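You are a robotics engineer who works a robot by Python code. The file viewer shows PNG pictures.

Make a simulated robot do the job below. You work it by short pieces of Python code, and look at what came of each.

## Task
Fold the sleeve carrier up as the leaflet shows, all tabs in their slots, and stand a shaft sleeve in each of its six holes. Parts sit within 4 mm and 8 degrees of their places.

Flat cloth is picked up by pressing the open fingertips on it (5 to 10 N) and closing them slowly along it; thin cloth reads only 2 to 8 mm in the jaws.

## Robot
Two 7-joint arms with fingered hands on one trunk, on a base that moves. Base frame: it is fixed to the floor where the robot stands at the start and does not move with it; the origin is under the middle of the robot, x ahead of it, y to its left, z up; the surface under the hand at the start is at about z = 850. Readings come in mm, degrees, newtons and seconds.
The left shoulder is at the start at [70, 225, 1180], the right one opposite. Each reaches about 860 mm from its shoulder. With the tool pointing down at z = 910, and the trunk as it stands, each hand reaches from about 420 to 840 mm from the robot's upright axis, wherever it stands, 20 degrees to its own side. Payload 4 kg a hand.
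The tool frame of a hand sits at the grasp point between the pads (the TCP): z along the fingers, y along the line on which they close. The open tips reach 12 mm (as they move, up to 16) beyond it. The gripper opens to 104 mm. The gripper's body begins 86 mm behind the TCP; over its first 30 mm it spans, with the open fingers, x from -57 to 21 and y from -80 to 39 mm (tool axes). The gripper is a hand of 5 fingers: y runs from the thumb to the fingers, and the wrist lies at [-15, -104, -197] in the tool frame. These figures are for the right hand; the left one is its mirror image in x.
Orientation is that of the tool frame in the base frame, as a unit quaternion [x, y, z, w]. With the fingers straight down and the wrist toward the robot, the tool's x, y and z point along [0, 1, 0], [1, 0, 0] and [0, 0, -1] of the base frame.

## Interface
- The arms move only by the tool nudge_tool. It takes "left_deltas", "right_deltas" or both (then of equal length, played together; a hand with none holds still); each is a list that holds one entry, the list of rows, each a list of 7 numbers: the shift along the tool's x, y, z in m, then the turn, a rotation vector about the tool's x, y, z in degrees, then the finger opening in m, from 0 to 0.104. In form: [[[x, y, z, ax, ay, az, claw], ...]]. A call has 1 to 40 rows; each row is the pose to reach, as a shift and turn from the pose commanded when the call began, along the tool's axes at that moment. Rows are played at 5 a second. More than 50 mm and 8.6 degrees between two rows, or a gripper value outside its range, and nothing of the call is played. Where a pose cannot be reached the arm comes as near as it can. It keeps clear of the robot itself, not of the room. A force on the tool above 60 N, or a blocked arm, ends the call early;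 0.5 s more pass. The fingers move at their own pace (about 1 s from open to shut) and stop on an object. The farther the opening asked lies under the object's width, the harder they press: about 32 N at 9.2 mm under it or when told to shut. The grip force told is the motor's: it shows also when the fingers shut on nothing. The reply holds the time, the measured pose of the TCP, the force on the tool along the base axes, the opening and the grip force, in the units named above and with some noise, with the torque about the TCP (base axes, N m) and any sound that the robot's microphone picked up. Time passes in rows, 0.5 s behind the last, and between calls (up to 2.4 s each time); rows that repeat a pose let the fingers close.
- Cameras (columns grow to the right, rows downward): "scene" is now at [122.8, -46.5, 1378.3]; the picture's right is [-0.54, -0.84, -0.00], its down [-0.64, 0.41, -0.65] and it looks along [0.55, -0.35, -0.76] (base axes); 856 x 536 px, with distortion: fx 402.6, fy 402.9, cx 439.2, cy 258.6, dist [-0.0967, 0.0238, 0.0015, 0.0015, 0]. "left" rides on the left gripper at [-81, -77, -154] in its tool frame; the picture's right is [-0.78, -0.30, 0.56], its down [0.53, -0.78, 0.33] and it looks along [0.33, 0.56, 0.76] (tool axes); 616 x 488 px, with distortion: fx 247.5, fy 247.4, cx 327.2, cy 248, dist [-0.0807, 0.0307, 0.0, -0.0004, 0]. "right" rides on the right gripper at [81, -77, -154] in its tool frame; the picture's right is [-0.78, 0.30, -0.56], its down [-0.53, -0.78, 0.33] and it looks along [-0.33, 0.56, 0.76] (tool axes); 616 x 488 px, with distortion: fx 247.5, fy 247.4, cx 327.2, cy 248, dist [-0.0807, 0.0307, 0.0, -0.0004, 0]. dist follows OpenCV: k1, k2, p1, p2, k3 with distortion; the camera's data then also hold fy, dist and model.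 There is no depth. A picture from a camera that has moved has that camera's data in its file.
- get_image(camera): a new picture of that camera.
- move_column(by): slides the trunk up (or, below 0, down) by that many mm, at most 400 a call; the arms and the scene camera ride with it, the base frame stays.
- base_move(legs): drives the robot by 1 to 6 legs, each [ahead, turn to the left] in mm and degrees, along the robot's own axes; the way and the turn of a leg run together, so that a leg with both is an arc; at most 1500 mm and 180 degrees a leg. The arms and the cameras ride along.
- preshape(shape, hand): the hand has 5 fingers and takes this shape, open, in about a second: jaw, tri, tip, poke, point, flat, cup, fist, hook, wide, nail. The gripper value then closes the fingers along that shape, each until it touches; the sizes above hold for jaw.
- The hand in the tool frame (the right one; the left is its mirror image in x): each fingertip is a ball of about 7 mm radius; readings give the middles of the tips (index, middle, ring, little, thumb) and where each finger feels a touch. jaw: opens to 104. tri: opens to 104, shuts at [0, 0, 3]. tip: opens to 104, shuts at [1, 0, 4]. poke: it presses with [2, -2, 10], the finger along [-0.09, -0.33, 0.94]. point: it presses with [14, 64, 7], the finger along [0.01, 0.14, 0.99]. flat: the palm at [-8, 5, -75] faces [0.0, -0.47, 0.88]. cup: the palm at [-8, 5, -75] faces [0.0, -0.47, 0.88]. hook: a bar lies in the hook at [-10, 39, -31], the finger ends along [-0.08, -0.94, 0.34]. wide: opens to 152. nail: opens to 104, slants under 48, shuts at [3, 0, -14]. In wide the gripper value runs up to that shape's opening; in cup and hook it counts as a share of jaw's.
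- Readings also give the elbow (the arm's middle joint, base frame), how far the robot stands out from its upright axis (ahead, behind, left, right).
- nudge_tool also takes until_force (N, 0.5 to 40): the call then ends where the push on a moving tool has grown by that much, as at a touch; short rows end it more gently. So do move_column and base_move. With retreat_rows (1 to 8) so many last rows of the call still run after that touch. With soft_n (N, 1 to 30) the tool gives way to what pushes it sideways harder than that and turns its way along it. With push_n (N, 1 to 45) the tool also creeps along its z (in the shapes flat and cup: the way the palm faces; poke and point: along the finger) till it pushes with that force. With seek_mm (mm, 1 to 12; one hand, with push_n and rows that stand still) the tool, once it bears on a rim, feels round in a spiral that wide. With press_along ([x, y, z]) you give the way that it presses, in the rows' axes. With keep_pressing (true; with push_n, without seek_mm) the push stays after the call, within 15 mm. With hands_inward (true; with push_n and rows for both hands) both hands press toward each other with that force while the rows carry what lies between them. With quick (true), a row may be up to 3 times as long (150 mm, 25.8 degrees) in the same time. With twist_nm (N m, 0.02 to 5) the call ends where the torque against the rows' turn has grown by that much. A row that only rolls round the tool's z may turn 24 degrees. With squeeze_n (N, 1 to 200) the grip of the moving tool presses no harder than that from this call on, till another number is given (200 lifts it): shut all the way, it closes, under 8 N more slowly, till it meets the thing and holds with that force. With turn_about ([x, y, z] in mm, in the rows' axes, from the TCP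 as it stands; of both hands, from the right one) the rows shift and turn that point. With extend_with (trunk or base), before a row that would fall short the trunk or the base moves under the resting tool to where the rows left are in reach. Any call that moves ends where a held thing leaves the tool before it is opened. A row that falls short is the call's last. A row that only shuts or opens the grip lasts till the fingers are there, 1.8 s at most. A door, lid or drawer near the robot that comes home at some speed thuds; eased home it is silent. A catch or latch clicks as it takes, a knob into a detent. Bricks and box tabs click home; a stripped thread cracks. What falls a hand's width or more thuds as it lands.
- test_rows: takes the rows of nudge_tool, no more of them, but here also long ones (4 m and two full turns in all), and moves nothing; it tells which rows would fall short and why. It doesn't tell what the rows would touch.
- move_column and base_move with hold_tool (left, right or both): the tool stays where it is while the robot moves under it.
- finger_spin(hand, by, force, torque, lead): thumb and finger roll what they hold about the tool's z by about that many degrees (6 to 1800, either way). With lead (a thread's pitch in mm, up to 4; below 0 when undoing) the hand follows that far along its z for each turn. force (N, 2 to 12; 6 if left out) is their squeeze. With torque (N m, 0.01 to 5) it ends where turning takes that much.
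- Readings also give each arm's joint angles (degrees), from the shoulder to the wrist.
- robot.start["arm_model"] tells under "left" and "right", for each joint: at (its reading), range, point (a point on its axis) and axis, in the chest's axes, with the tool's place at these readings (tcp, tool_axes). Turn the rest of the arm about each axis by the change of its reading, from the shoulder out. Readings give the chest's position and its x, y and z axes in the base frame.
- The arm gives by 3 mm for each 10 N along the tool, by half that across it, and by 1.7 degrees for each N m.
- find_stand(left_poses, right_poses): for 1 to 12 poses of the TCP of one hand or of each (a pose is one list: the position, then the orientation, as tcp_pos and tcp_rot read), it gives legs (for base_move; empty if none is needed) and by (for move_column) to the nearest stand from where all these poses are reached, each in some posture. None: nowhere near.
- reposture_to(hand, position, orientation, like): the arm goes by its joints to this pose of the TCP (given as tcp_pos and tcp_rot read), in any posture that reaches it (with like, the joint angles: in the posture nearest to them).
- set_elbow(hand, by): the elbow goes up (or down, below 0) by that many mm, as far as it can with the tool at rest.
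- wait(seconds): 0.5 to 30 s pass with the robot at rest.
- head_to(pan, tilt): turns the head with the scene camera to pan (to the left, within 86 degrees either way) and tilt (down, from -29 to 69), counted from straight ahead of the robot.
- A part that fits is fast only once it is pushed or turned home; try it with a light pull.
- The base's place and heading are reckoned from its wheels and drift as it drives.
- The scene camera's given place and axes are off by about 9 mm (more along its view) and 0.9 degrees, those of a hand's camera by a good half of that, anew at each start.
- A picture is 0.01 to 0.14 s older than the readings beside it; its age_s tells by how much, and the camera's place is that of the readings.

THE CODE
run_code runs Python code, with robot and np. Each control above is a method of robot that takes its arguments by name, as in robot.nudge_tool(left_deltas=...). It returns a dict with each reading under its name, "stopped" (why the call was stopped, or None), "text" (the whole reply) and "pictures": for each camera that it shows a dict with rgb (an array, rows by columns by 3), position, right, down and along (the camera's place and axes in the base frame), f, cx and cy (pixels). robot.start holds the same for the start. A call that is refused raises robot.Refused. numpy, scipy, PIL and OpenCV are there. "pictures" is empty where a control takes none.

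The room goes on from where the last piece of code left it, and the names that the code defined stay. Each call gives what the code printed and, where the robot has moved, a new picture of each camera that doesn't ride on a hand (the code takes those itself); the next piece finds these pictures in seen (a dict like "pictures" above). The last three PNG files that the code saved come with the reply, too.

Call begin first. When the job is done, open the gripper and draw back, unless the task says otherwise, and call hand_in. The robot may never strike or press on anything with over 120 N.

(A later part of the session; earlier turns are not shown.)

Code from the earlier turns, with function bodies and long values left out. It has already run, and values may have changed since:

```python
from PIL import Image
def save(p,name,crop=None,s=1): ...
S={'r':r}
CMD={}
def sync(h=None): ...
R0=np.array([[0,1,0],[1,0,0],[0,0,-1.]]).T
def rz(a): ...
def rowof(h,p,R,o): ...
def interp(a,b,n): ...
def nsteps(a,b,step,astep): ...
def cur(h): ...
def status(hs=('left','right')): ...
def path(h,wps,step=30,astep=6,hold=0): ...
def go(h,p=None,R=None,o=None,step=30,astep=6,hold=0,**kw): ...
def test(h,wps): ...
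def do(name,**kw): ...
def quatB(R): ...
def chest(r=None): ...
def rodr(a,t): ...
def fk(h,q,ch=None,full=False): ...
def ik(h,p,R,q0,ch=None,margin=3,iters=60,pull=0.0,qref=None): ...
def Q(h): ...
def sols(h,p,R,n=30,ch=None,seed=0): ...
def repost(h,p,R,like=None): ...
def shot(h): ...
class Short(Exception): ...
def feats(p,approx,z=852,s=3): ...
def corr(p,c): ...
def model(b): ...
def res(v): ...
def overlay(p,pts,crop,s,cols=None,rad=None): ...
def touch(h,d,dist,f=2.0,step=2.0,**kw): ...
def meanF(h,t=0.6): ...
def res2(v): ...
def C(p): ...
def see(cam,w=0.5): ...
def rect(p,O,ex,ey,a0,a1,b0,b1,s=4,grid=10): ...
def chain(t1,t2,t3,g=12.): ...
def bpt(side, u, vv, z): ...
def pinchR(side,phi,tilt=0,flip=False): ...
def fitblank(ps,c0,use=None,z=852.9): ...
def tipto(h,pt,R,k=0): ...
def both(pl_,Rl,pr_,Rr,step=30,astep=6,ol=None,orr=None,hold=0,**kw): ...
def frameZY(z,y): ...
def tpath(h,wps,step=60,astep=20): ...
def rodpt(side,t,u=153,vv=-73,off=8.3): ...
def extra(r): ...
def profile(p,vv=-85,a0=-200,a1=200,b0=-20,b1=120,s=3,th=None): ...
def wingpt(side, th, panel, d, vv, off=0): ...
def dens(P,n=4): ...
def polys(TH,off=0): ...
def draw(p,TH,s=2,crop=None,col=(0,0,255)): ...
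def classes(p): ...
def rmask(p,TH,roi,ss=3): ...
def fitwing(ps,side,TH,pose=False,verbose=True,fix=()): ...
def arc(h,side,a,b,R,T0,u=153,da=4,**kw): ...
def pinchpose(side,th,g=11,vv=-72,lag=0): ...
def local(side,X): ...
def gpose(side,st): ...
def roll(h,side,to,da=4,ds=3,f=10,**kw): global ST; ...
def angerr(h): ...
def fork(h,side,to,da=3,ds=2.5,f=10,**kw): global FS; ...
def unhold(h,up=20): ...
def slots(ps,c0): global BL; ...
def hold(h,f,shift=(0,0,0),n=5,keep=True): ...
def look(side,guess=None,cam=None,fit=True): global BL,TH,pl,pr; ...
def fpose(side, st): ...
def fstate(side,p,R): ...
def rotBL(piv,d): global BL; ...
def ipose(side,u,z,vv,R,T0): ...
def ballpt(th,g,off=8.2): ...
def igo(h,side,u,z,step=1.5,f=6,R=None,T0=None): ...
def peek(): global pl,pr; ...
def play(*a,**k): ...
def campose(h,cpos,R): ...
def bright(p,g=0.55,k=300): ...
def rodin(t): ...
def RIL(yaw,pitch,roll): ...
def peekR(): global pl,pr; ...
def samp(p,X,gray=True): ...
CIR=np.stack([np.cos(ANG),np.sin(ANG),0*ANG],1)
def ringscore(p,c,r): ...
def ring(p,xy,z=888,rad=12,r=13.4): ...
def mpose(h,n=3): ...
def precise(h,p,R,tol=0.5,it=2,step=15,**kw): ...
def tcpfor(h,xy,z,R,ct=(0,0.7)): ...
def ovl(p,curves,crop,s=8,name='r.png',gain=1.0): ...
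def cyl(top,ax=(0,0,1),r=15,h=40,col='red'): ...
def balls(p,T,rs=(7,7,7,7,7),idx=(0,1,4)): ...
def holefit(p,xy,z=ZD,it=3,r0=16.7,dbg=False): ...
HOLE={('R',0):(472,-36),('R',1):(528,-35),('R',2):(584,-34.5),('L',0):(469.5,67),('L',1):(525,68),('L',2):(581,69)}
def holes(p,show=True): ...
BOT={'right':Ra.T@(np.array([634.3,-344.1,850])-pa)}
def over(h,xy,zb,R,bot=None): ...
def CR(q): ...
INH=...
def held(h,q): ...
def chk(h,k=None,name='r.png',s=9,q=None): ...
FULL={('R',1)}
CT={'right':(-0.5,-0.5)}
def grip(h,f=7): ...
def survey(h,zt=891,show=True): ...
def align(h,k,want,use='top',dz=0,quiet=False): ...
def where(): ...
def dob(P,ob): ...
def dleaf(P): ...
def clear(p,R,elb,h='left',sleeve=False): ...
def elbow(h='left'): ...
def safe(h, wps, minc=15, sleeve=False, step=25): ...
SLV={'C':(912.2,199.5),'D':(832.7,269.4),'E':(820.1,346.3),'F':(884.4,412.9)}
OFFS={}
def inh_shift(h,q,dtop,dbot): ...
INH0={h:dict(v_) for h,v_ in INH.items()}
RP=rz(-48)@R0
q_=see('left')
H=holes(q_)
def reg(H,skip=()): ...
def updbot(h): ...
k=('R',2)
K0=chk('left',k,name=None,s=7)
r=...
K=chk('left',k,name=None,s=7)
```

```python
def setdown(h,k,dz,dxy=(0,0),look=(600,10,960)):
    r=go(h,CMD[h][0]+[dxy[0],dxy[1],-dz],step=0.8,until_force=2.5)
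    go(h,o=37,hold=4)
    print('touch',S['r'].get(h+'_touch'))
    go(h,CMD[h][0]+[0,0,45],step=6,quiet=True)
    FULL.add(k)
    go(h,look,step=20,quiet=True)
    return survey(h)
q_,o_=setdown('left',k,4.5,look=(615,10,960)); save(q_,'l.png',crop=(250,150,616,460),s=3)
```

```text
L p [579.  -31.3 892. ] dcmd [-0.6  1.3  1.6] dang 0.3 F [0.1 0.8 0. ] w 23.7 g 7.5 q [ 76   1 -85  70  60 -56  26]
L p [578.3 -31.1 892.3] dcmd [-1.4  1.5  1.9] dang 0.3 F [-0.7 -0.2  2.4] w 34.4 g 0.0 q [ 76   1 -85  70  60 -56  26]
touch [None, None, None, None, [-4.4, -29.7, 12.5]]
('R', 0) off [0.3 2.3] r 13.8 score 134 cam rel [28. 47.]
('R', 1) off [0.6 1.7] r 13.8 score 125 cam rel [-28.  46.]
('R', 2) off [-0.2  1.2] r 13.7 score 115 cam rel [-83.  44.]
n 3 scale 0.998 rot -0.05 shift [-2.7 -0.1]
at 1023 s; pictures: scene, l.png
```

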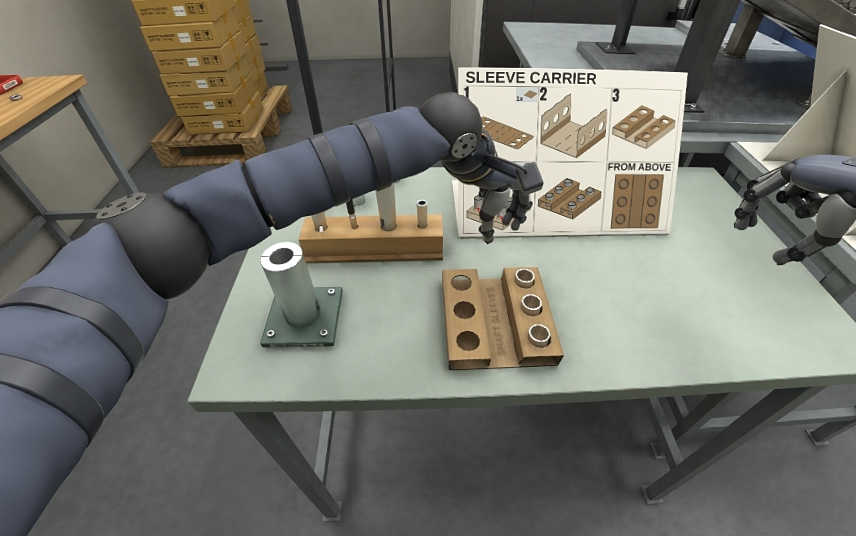

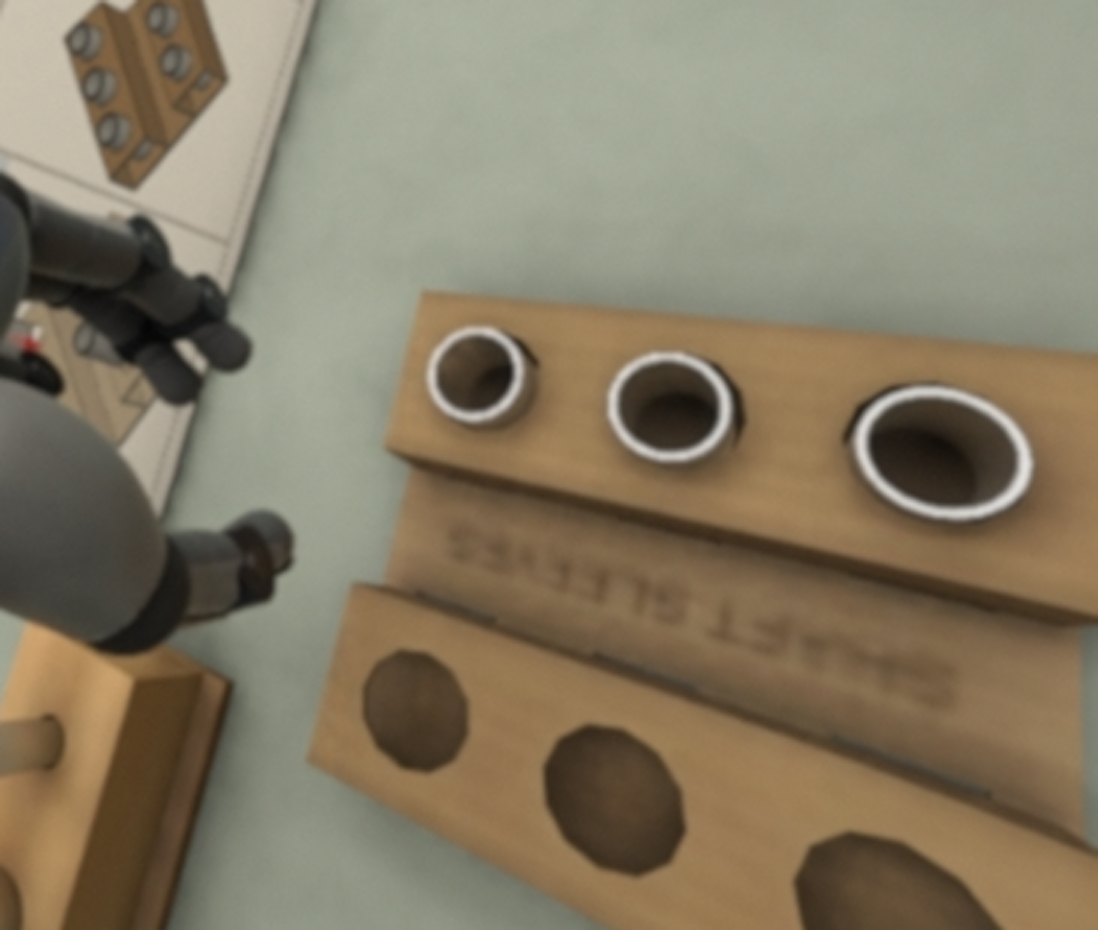

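```python
def tosleeves():
    go('left',o=48,hold=1,quiet=True)
    safe('left',[((570,130,1070),rz(-40)@R0),((555,340,1095),rz(-25)@R0)],step=25)
    r=do('base_move',legs=[[170,0]]); sync(); print(where(),r['stopped'])
tosleeves()
do('head_to',pan=10,tilt=48)
RF=rz(-45)@R0
for yaw in (-60,-45,-30): print(yaw,clear(np.array([*SLV['E'],887.]),rz(yaw)@R0,np.array([450,560,1110.])))
safe('left',[((835,390,1070),RF),((835,395,965),RF)])
q1=see('left'); save(q1,'l.png',s=2)
for n in 'CDE':
    c_,r_,s_=ring(q1,SLV[n],z=888.5,rad=12); print(n,c_,r_,s_)
print(elbow())
```

```text
clear (77, 'thumb', 'pipe', array([ 560.,  264., 1086.])) | every row is in reach
L p [ 552.2  342.1 1096.2] dcmd [-2.8  2.1  1.2] dang 0.4 F [-0.  -0.3  0.2] w 46.4 g 0.2 q [ 91  56 -70 107  80 -76  26]
[172.85 126.62   0.  ] None
-60 (66, 'cam', 'sl1')
-45 (54, 'cam', 'sl1')
-30 (32, 'cam', 'drill')
clear (91, 'tip', 'drill', array([ 725.,  341., 1094.])) | every row is in reach
L p [836.  395.3 966.4] dcmd [1.  0.3 1.4] dang 0.1 F [-0.5  0.6 -0.8] w 46.4 g 0.0 q [ 76  46 -68  70  92 -64 -26]
C [912.47 199.59 888.5 ] 14.038233923067372 55.659434459678224
D [832.25 270.15 888.5 ] 13.906690182861613 78.76260862217038
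E [819.77 347.52 888.5 ] 13.938486358459492 97.80019271102451
[ 478.52  577.73 1125.5 ]
at 1034 s; pictures: scene, l.png
```

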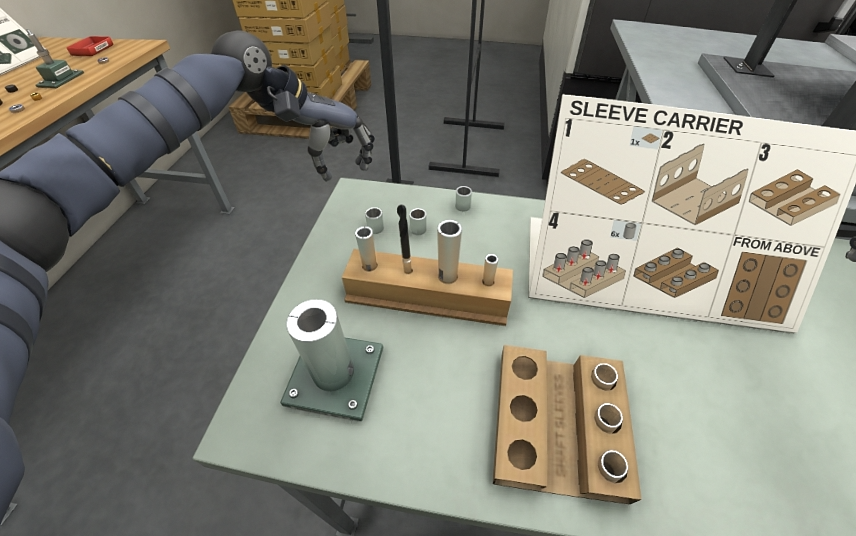

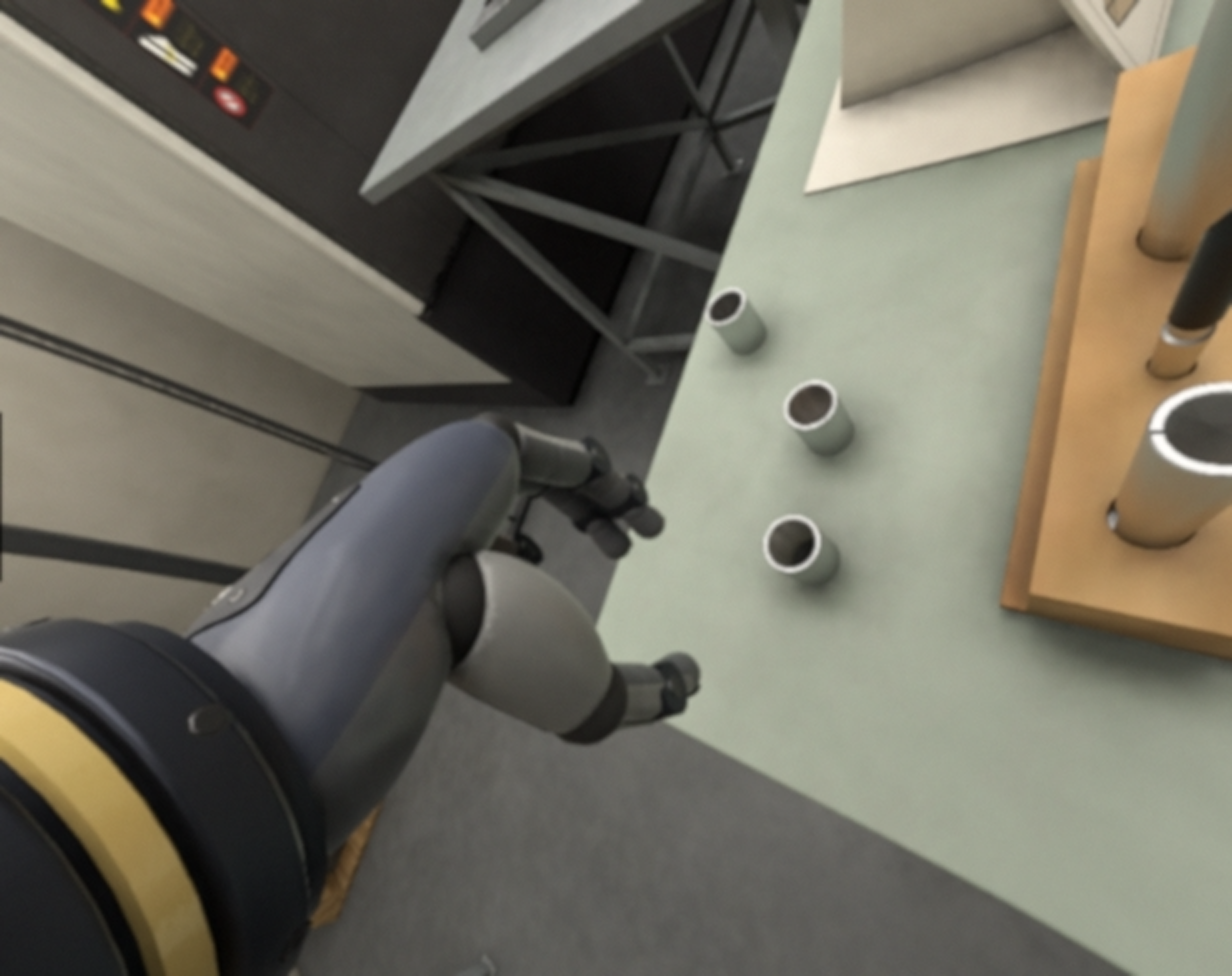

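```python
def around(n,R_,z=887.5):
    CT['left']=(0.3,0.0); OFFS.clear()
    safe('left',[(tcpfor('left',SLV[n],925,R_,CT['left']),R_)],step=15)
    print(clear(np.array([*SLV[n],z]),R_,elbow()+[0,0,-30]))
    print(precise('left',tcpfor('left',SLV[n],z,R_,CT['left']),R_,step=5,until_force=5))
    INH['left']=dict(INH0['left'])
    return chk('left',name='l.png')
SLV['E']=(819.8,347.4); SLV['D']=(832.3,270.1); SLV['C']=(912.4,199.7)
K=around('E',RF)
```

```text
clear (75, 'cam', 'drill', array([820., 347., 925.])) | every row is in reach
L p [818.9 346.9 925.9] dcmd [-0.7 -0.3  0.9] dang 0.1 F [ 0.1 -0.1  0.2] w 46.4 g 0.1 q [ 73  45 -71  78  87 -58 -17]
(55, 'cam', 'sl1')
[ 0.78  1.99 -0.05]
top [820.9 348.4 887.9] bottom [822.1 348.3 849.6] hole None touch None w 46.4
at 1041 s; pictures: scene, l.png
```

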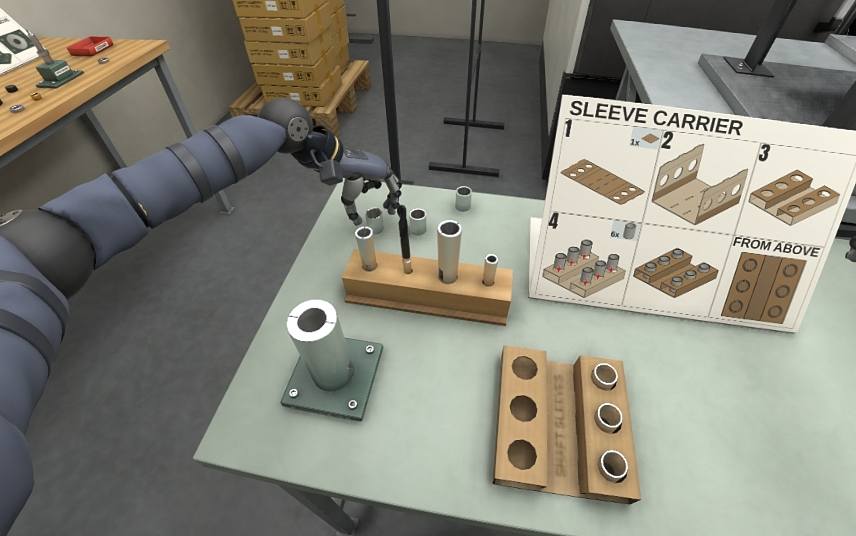

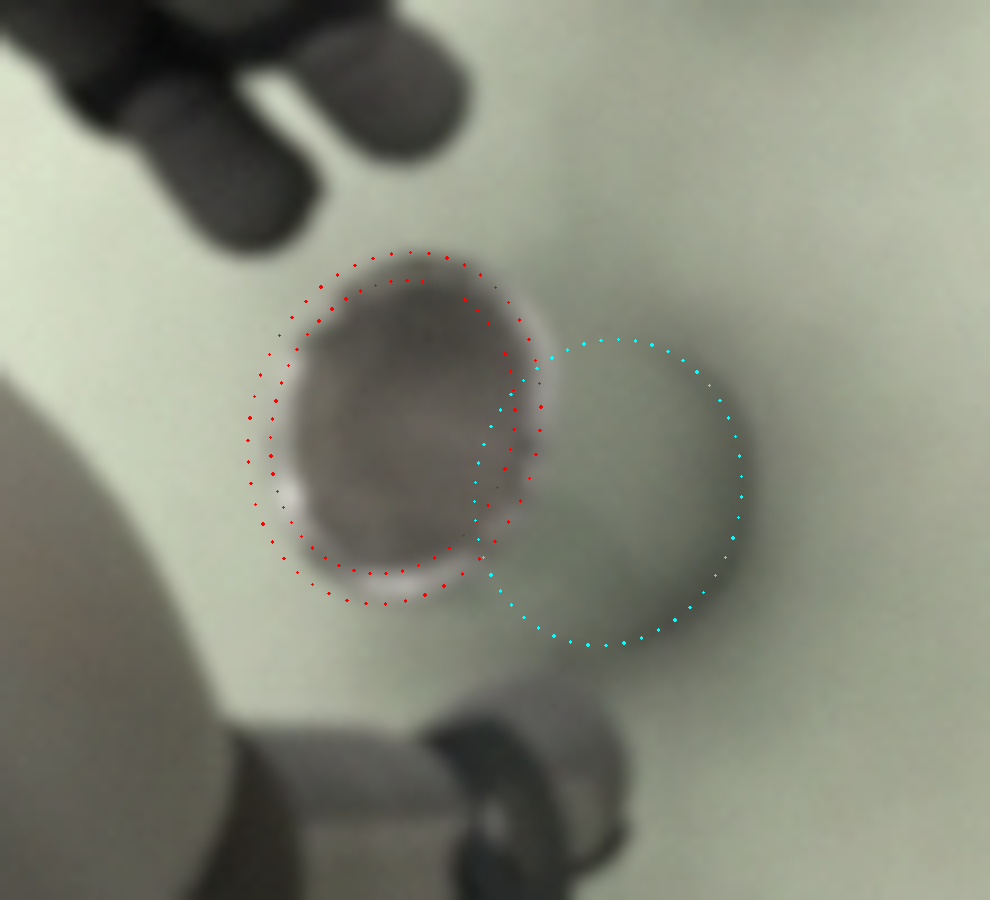

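```python
go('left',CMD['left'][0]+[-1.3,-0.8,0],hold=1,quiet=True)
grip('left')
K0=chk('left',name=None,s=7)
go('left',CMD['left'][0]+[0,0,24],step=6)
K=chk('left',name=None,s=7)
Image.fromarray(np.hstack([K0['im'],K['im']])).save('l.png')
```

```text
L p [820.  346.4 888.3] dcmd [ 0.1 -0.7  2. ] dang 0.1 F [-0.6 -0.4 -0.4] w 23.3 g 6.7 q [ 69  44 -72  76  86 -54 -19]
[[-7.3, 14.9, 3.9], [6.9, 14.1, 3.5], None, None, [0.1, -13.8, 2.9]]
top [820.3 346.2 889.3] bottom [821.5 346.1 851. ] hole None touch [[-7.2, 13.7, 3.8], [7.7, 14.1, 3.5], None, None, [-0.3, -13.9, 2.5]] w 23.3
L p [819.6 347.3 912.3] dcmd [-0.3  0.2  2. ] dang 0.2 F [ 0.2  0.7 -0.3] w 23.3 g 6.4 q [ 72  45 -72  77  87 -56 -18]
top [819.7 348.3 913.1] bottom [820.8 348.2 874.8] hole None touch [[-6.8, 14.2, 3.5], [7.1, 14.0, 3.7], None, None, [0.1, -13.3, 2.9]] w 23.3
at 1048 s; pictures: scene, l.png
```

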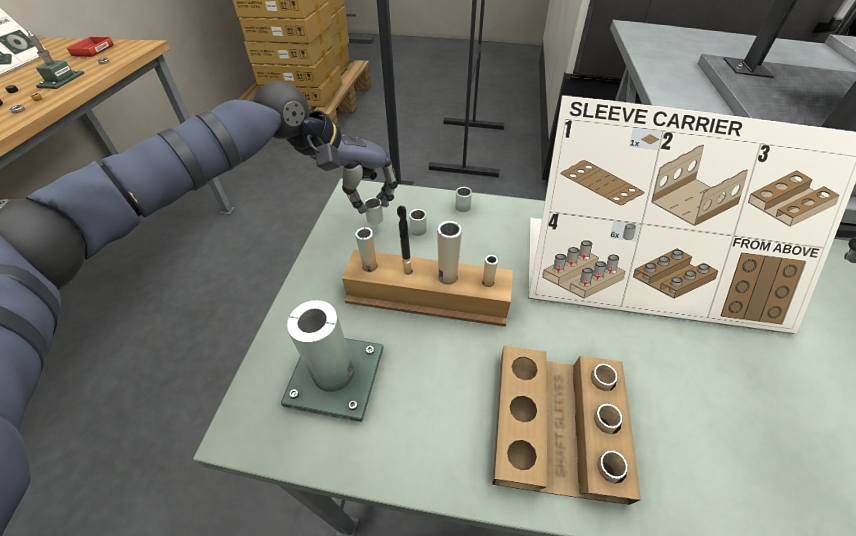

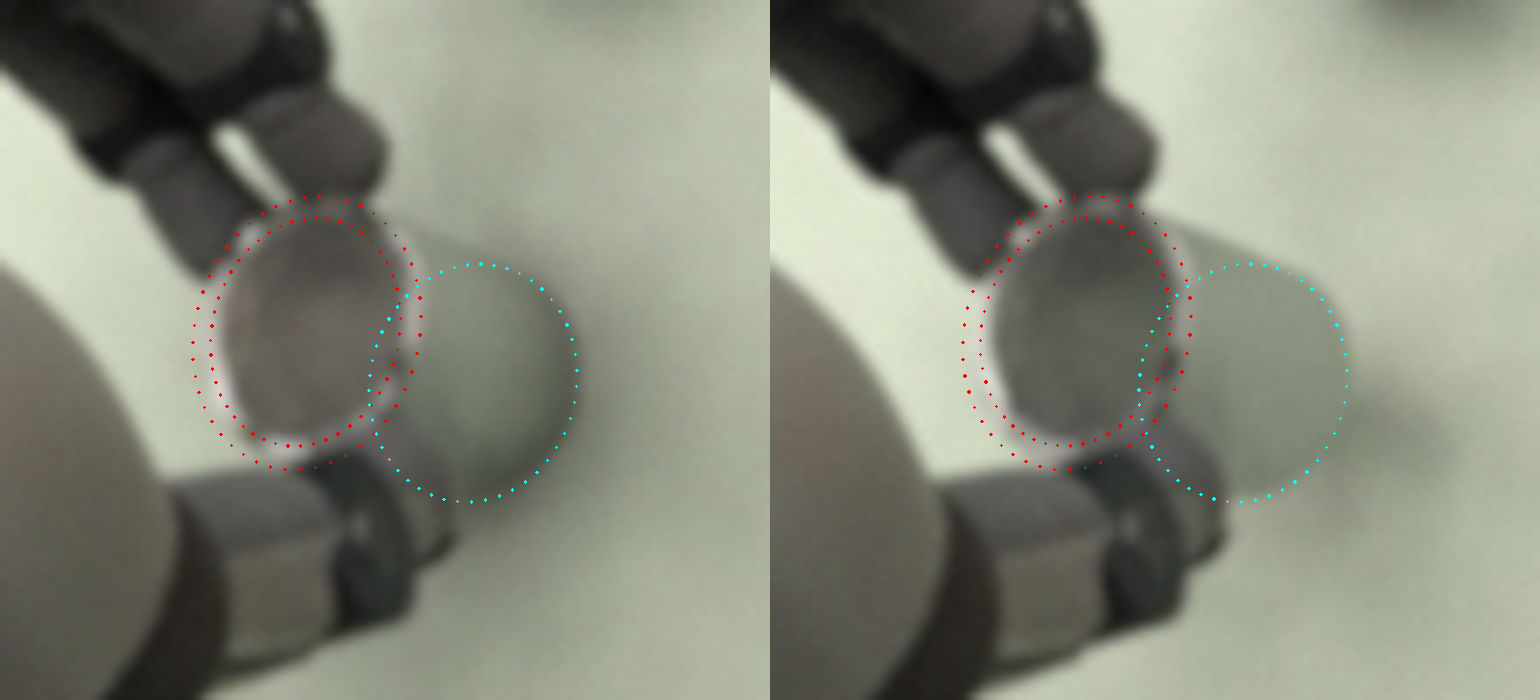

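```python
def inh_down(h,q,dz):
    for nm in ('top','bot'): INH[h][nm]=INH[h][nm]+CR(q).T@np.array([0,0,-dz])
inh_down('left',K['q'],1.0); inh_shift('left',K['q'],(0.4,-0.6),(0,-0.5))
def tocarrier(k,first,hover):
    safe('left',first+[((730,340,1095),rz(-25)@R0)],sleeve=True,step=18)
    r=do('base_move',legs=[[-172,0]]); sync(); print(where(),r['stopped'])
    do('head_to',pan=-2,tilt=45)
    safe('left',[((565,150,1060),rz(-40)@R0),(hover,RP)],sleeve=True,step=18)
    q=see('left'); H=holes(q); reg(H); updbot('left')
    safe('left',[(over('left',HOLE[k],908,RP),RP)],sleeve=True,step=15)
    go('left',over('left',HOLE[k],881.5,RP),RP,step=6,hold=1)
    return chk('left',k,name='l.png')
k=('L',2)
K=tocarrier(k,[((822,352,990),RF),((815,370,1085),RF)],(600,30,960))
```

```text
moved [-0.2 -0.6  0. ] [ 0.2 -0.4  0. ] tilt [-2.2 -0. ]
clear (67, 'cam', 'drill', array([820., 347., 910.])) | every row is in reach
L p [ 728.6  338.2 1096.9] dcmd [-1.4 -1.8  1.9] dang 0.3 F [-0.2  0.1 -0.9] w 23.4 g 7.1 q [ 92  55 -71 106  80 -76  26]
[ -2.45 127.82   0.1 ] None
clear (53, 'sleeve', 'pipe', array([ 559.,  289., 1086.])) | every row is in reach
L p [598.8  29.2 960.5] dcmd [-1.2 -0.8  0.5] dang 0.1 F [-0.5 -0.1 -1. ] w 24.3 g 6.4 q [ 82  10 -81  76  68 -60  20]
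('R', 0) [469.  -35.2] 17.4 48
('R', 1) [525.9 -34.7] 18.0 42
('R', 2) [585.6 -35.4] 16.1 42
('L', 0) [465.8  67.2] 16.7 72
('L', 1) [521.   68.9] 16.6 72
('L', 2) [576.4  70.6] 16.8 72
reg n 3 shift [-2.6  0.7] rot -0.08
clear (71, 'fing', 'small', array([574.,  72., 947.])) | every row is in reach
L p [575.   71.6 947.7] dcmd [ 0.5 -0.1  1. ] dang 0.2 F [-0.2  0.5 -0.1] w 24.6 g 7.0 q [ 80  18 -82  88  66 -60  24]
L p [574.   71.9 921.1] dcmd [-0.5  0.1  0.9] dang 0.1 F [ 0.4 -0.4 -0.7] w 24.6 g 6.8 q [ 78  18 -83  87  64 -58  24]
others 2 shift [1.2 0.1] own fit (array([577.3,  70.4]), 35)
top [574.6  69.6 921.5] bottom [576.2  69.6 883.3] hole [577.8  70.7] touch [[-7.1, 13.7, 2.6], [7.4, 13.8, 4.2], None, None, [0.0, -14.2, 2.7]] w 24.6
at 1064 s; pictures: scene, l.png
```

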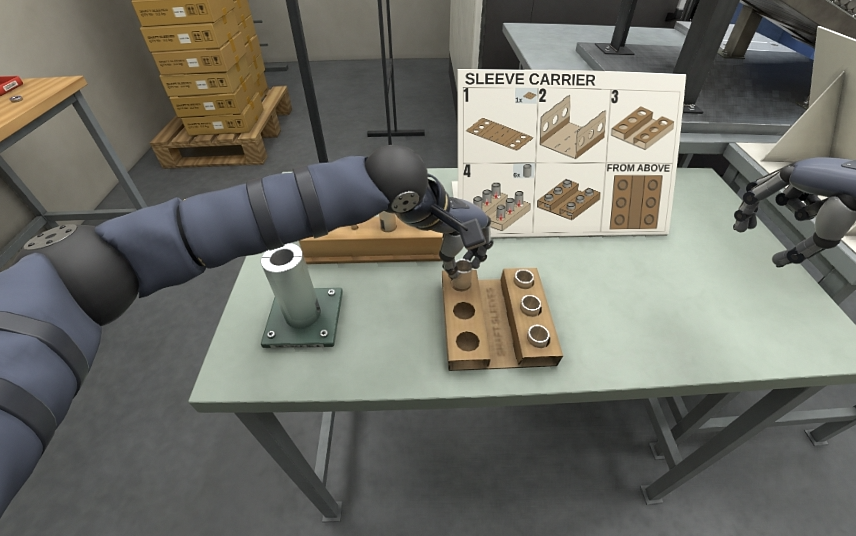

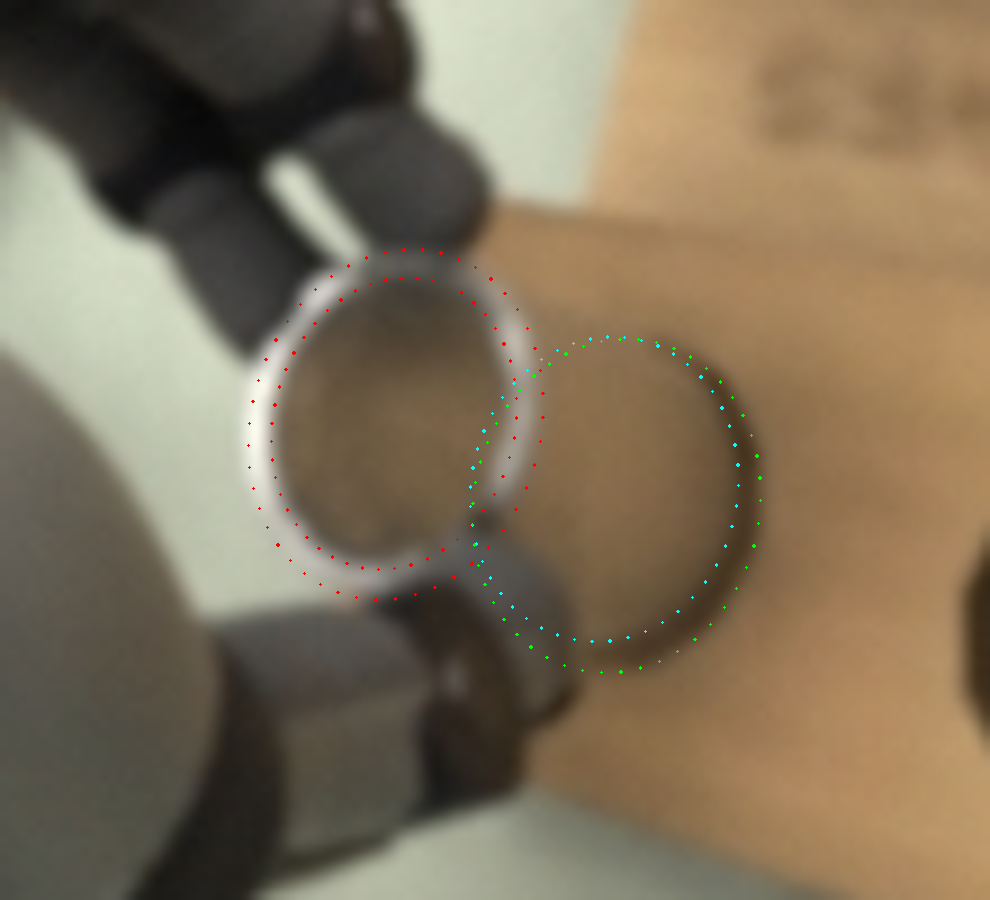

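```python
go('left',CMD['left'][0]+[1.0,0.5,-2.5],hold=1,quiet=True)
r=go('left',CMD['left'][0]+[0,0,-10],step=1.5,until_force=3)
K0=chk('left',k,name=None,s=7)
if not r['stopped']:
    r=go('left',CMD['left'][0]+[0.5,0,-12],step=2.5,until_force=3)
K=chk('left',k,name=None,s=7)
Image.fromarray(np.hstack([K0['im'],K['im']])).save('l.png')
```

```text
L p [575.7  71.1 908.8] dcmd [ 0.2 -1.1  1.1] dang 0.1 F [ 0.8 -0.1 -0.1] w 23.5 g 6.8 q [ 77  18 -84  86  63 -56  23]
others 2 shift [0.1 0.8] own fit (array([577.4,  71.3]), 28)
top [575.4  70.8 908.5] bottom [577.   70.7 870.3] hole [576.8  71.4] touch [[-6.8, 14.4, 3.4], [7.4, 14.5, 4.2], None, None, [1.5, -13.8, 2.6]] w 23.5
L p [575.5  71.8 897. ] dcmd [-0.5 -0.4  1.3] dang 0.1 F [-0.5 -0.5 -0.8] w 25.2 g 7.2 q [ 75  18 -84  86  62 -56  23]
others 2 shift [0.8 0.5] own fit None
top [576.   70.7 897.4] bottom [577.6  70.7 859.2] hole [577.4  71.1] touch [[-7.3, 13.7, 3.2], [7.3, 14.0, 2.9], None, None, [-0.2, -13.7, 3.3]] w 25.2
at 1069 s; pictures: scene, l.png
```

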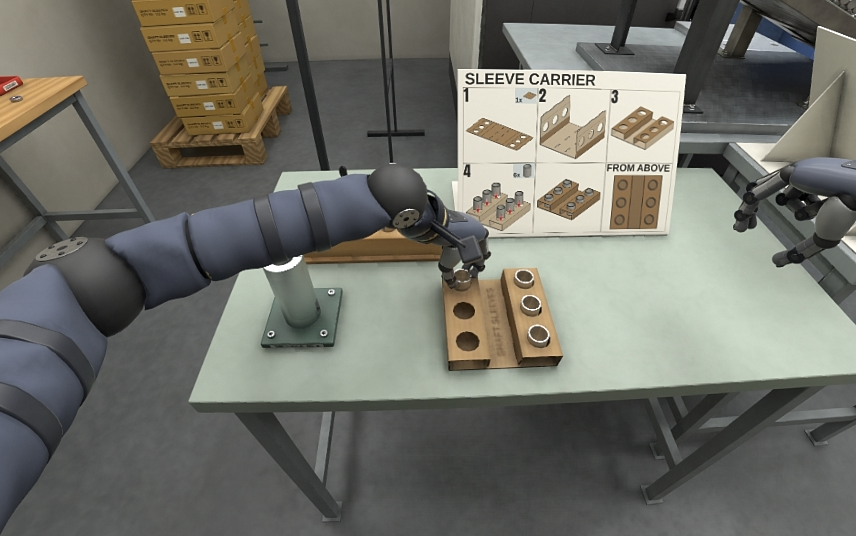

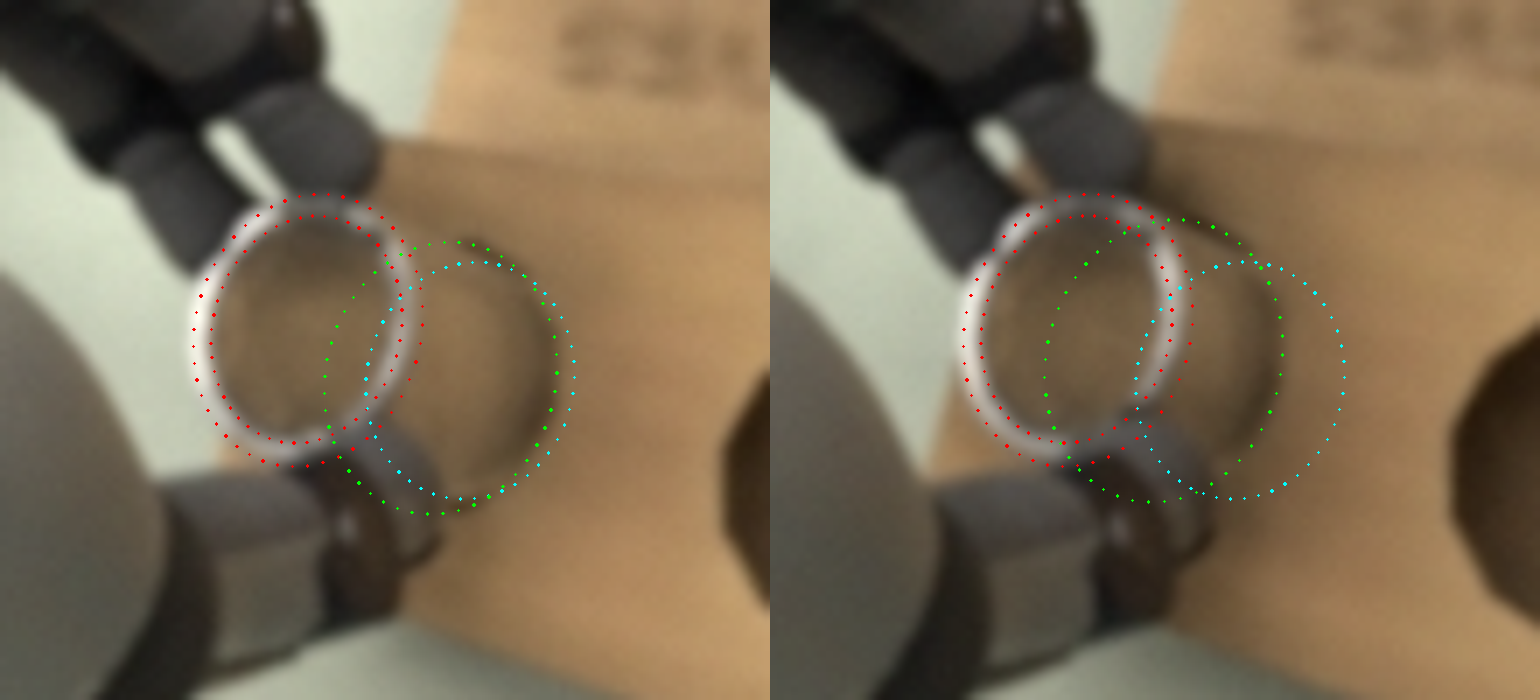

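```python
q_,o_=setdown('left',k,4.5,dxy=(0,-0.3),look=(610,40,965)); save(q_,'l.png',crop=(250,100,616,420),s=3)
```

```text
L p [576.2  72.3 894. ] dcmd [0.2 0.4 2.8] dang 0.1 F [ 0.3 -0.5 -0.1] w 24.3 g 7.5 q [ 75  18 -84  86  62 -55  23]
L p [576.2  72.1 892.6] dcmd [0.2 0.1 1.4] dang 0.1 F [0.6 0.4 0.2] w 35.9 g 0.1 q [ 75  18 -84  86  62 -55  23]
touch None
('L', 2) off [1. 0.] r 13.8 score 61 cam rel [-83. -31.]
('R', 0) off [0.1 2.3] r 13.7 score 126 cam rel [24. 75.]
('R', 1) off [0.7 1.8] r 13.7 score 117 cam rel [-32.  74.]
('R', 2) off [-0.1  1.1] r 13.8 score 104 cam rel [-87.  72.]
n 2 scale 0.994 rot 0.02 shift [1.  1.1]
at 1076 s; pictures: scene, l.png
```

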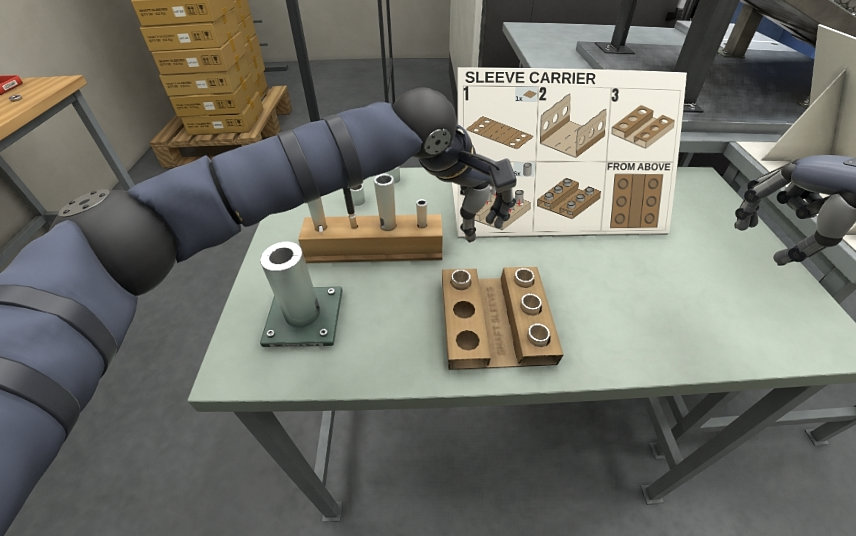

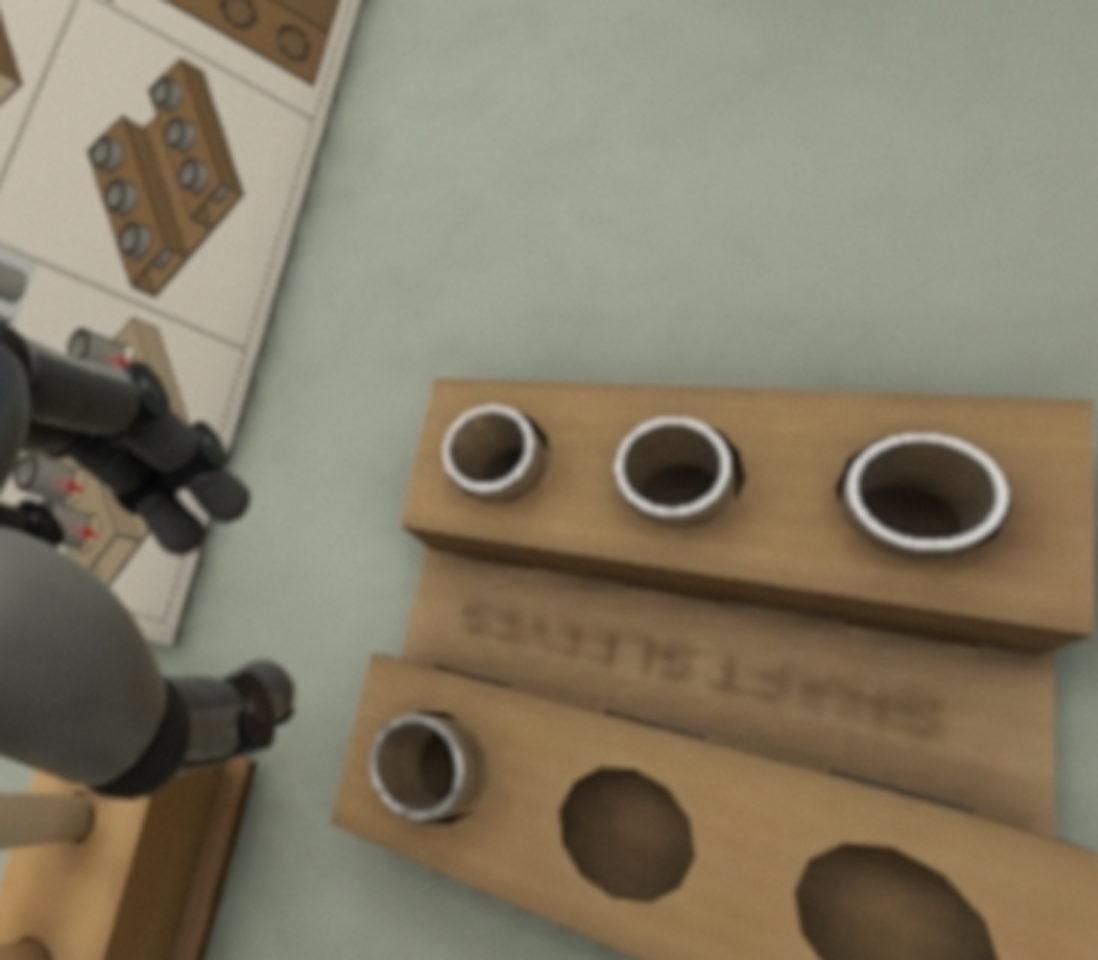

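```python
tosleeves()
do('head_to',pan=10,tilt=48)
for yaw in (-90,-80,-70,-60,-15,-10):
    R_=rz(yaw)@R0; P_=np.array([*SLV['D'],887.])
    q_=ik('left',P_,R_,np.array([72,40,-70,70,90,-55,-25.]))
    print(yaw,clear(P_,R_,np.array([490,520,1110.])),np.round(q_[0]),round(q_[1][0],1))
```

```text
clear (77, 'fing', 'small', array([606.,  48., 975.])) | every row is in reach
L p [ 554.   340.7 1095.6] dcmd [-1.   0.7  0.6] dang 0.2 F [-0.1  0.1  0. ] w 44.8 g 0.0 q [ 91  55 -70 106  80 -76  26]
[169.81 125.59   0.  ] None
Traceback (most recent call last):
  File "code144", line 6, in <module>
    print(yaw,clear(P_,R_,np.array([490,520,1110.])),np.round(q_[0]),round(q_[1][0],1))
                                                                           ~~~~~^^^
IndexError: invalid index to scalar variable.
at 1083 s; pictures: scene
```

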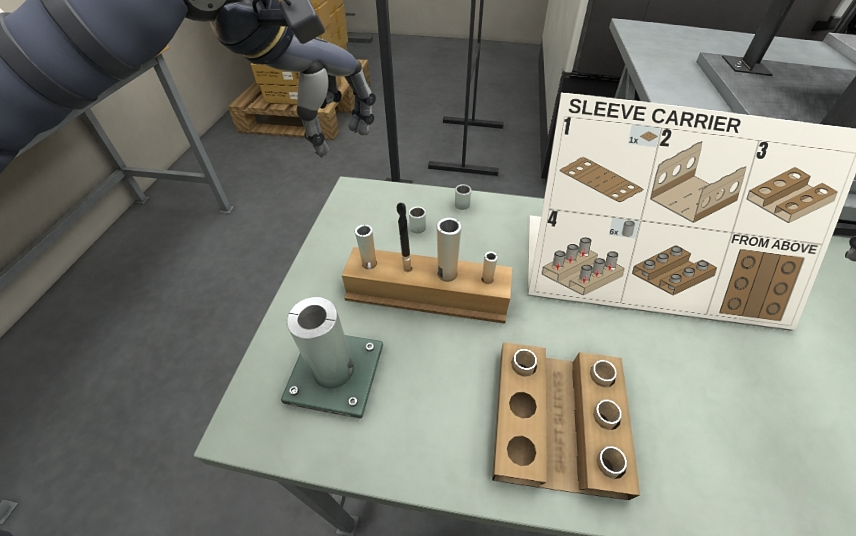

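```python
for yaw in (-90,-80,-70,-60,-15,-10):
    R_=rz(yaw)@R0; P_=np.array([*SLV['D'],887.])
    q_=ik('left',P_,R_,np.array([72,40,-70,70,90,-55,-25.]))
    print(yaw,clear(P_,R_,np.array([490,520,1110.])),np.round(q_[0]),round(float(q_[1]),1))
RF=rz(-78)@R0
print(tpath('left',[(np.array([850,340,1070.]),RF),(np.array([865,310,965.]),RF),(np.array([832,270,925.]),RF),(np.array([832,270,887.]),RF)]))
```

```text
-90 (70, 'cam', 'sl1') [ 75.  19. -69.  38. 105. -79. -78.] 0.0
-80 (58, 'cam', 'drill') [ 73.  24. -69.  49. 102. -71. -64.] 0.0
-70 (39, 'cam', 'drill') [ 72.  28. -70.  57.  98. -64. -50.] 0.0
-60 (22, 'cam', 'drill') [ 71.  31. -72.  64.  93. -59. -35.] 0.1
-15 (30, 'cam', 'drill') [ 73.  34. -80.  82.  54. -58.  38.] 0.0
-10 (26, 'forearm', 'drill') [ 73.  34. -80.  83.  50. -61.  45.] 0.0
every row is in reach
at 1083 s; pictures: scene
```

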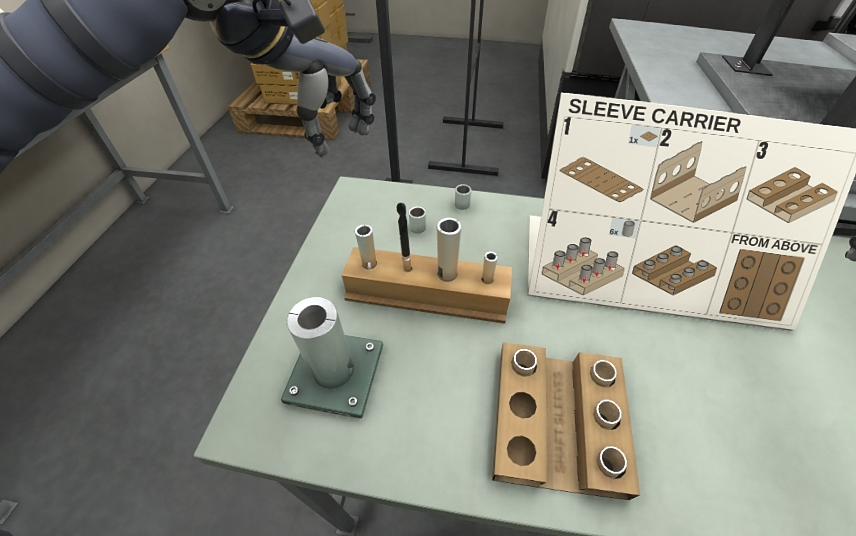

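```python
safe('left',[((830,345,1075),rz(-65)@R0),((852,305,965),RF)])
q1=see('left')
for n in 'CD':
    c_,r_,s_=ring(q1,SLV[n],z=888.5,rad=12); print(n,c_,r_,s_)
    if n=='D':
        assert s_>55 and np.hypot(*(c_[:2]-SLV[n]))<6
        SLV[n]=tuple(c_[:2])
CTL=(0.8,0.8)
def around(n,R_,z=887.3):
    OFFS.clear()
    safe('left',[(tcpfor('left',SLV[n],925,R_,CTL),R_)],step=15)
    print(clear(np.array([*SLV[n],z]),R_,elbow()+[0,0,-30]))
    go('left',tcpfor('left',SLV[n],z,R_,CTL),R_,step=5,until_force=5)
    INH['left']=dict(INH0['left'])
    K=chk('left',name=None); e=np.array([*SLV[n],888.5])-K['top']; print('corr',e)
    go('left',CMD['left'][0]+np.clip(e,-3,3),hold=1,quiet=True)
    return chk('left',name='l.png')
K=around('D',RF)
```

```text
clear (91, 'tip', 'drill', array([ 725.,  339., 1096.])) | every row is in reach
L p [849.9 305.1 964.8] dcmd [-2.1  0.1 -0.2] dang 0.3 F [ 0.6 -0.7  0.1] w 44.8 g 0.1 q [ 80  25 -65  44 102 -80 -64]
C [908.96 209.72 888.5 ] 12.362689761934114 4.3048575673104335
D [830.65 270.59 888.5 ] 13.806525932459746 92.60653936778147
clear (71, 'cam', 'drill', array([830., 271., 925.])) | every row is in reach
L p [829.6 272.3 925.5] dcmd [-0.1  1.1  0.5] dang 0.3 F [ 0.2 -0.4 -0.1] w 44.8 g 0.0 q [ 75  27 -68  54 102 -73 -57]
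(54, 'cam', 'drill')
L p [827.5 271.5 886.4] dcmd [-2.2  0.3 -0.9] dang 0.3 F [-0.6 -0.  -0.1] w 44.8 g 0.1 q [ 72  26 -68  52 100 -70 -60]
top [828.3 271.  888.2] bottom [829.2 270.2 849.9] hole None touch None w 44.8
corr [ 2.34 -0.41  0.3 ]
top [831.2 272.3 888. ] bottom [832.1 271.5 849.7] hole None touch None w 44.8
at 1091 s; pictures: scene, l.png
```

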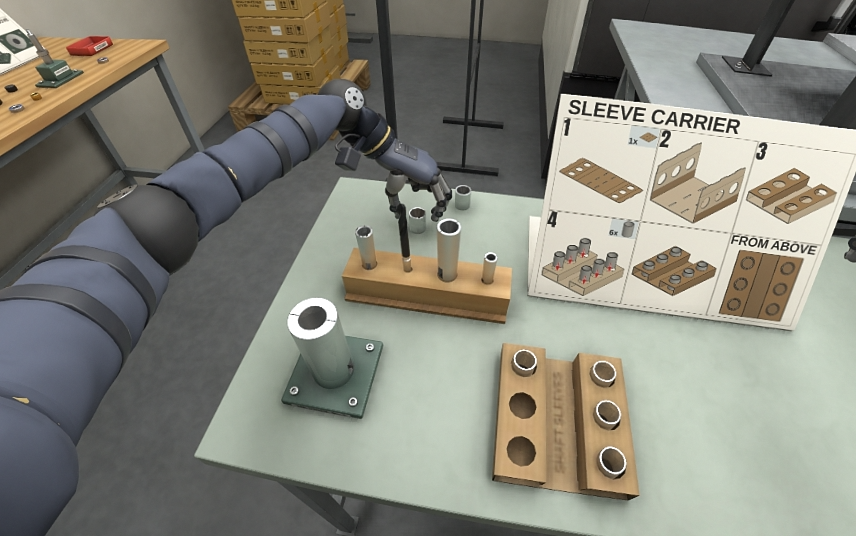

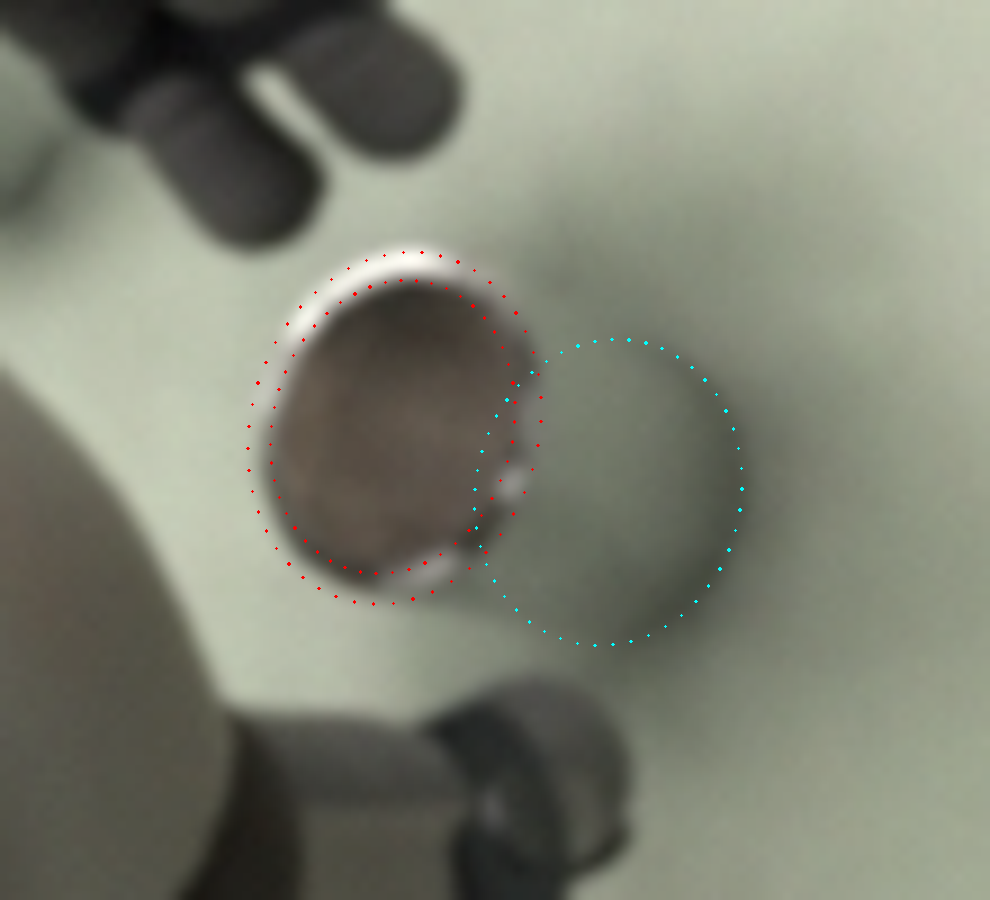

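```python
grip('left')
K0=chk('left',name=None,s=7)
go('left',CMD['left'][0]+[0,0,24],step=6)
K=chk('left',name=None,s=7)
Image.fromarray(np.hstack([K0['im'],K['im']])).save('l.png')
```

```text
L p [830.1 272.  887.9] dcmd [-1.9  1.2  0.3] dang 0.3 F [ 0.2 -0.3 -0.6] w 24.8 g 4.8 q [ 72  26 -68  51 101 -70 -61]
[[-8.1, 13.7, 3.9], [6.9, 13.3, 2.7], None, None, [-1.6, -14.8, 3.6]]
top [831.3 272.2 888. ] bottom [832.2 271.4 849.7] hole None touch [[-8.3, 13.7, 3.7], [7.6, 14.0, 2.6], None, None, [-1.0, -14.8, 3.6]] w 24.8
L p [831.5 271.7 910. ] dcmd [-0.5  0.9 -1.6] dang 0.3 F [ 0.1  0.4 -0.3] w 24.1 g 7.2 q [ 74  26 -67  53 100 -72 -59]
top [831.6 272.1 912.4] bottom [832.5 271.3 874.1] hole None touch [[-6.9, 13.3, 3.7], [7.0, 13.4, 4.1], None, None, [-1.6, -15.1, 3.1]] w 23.9
at 1097 s; pictures: scene, l.png
```

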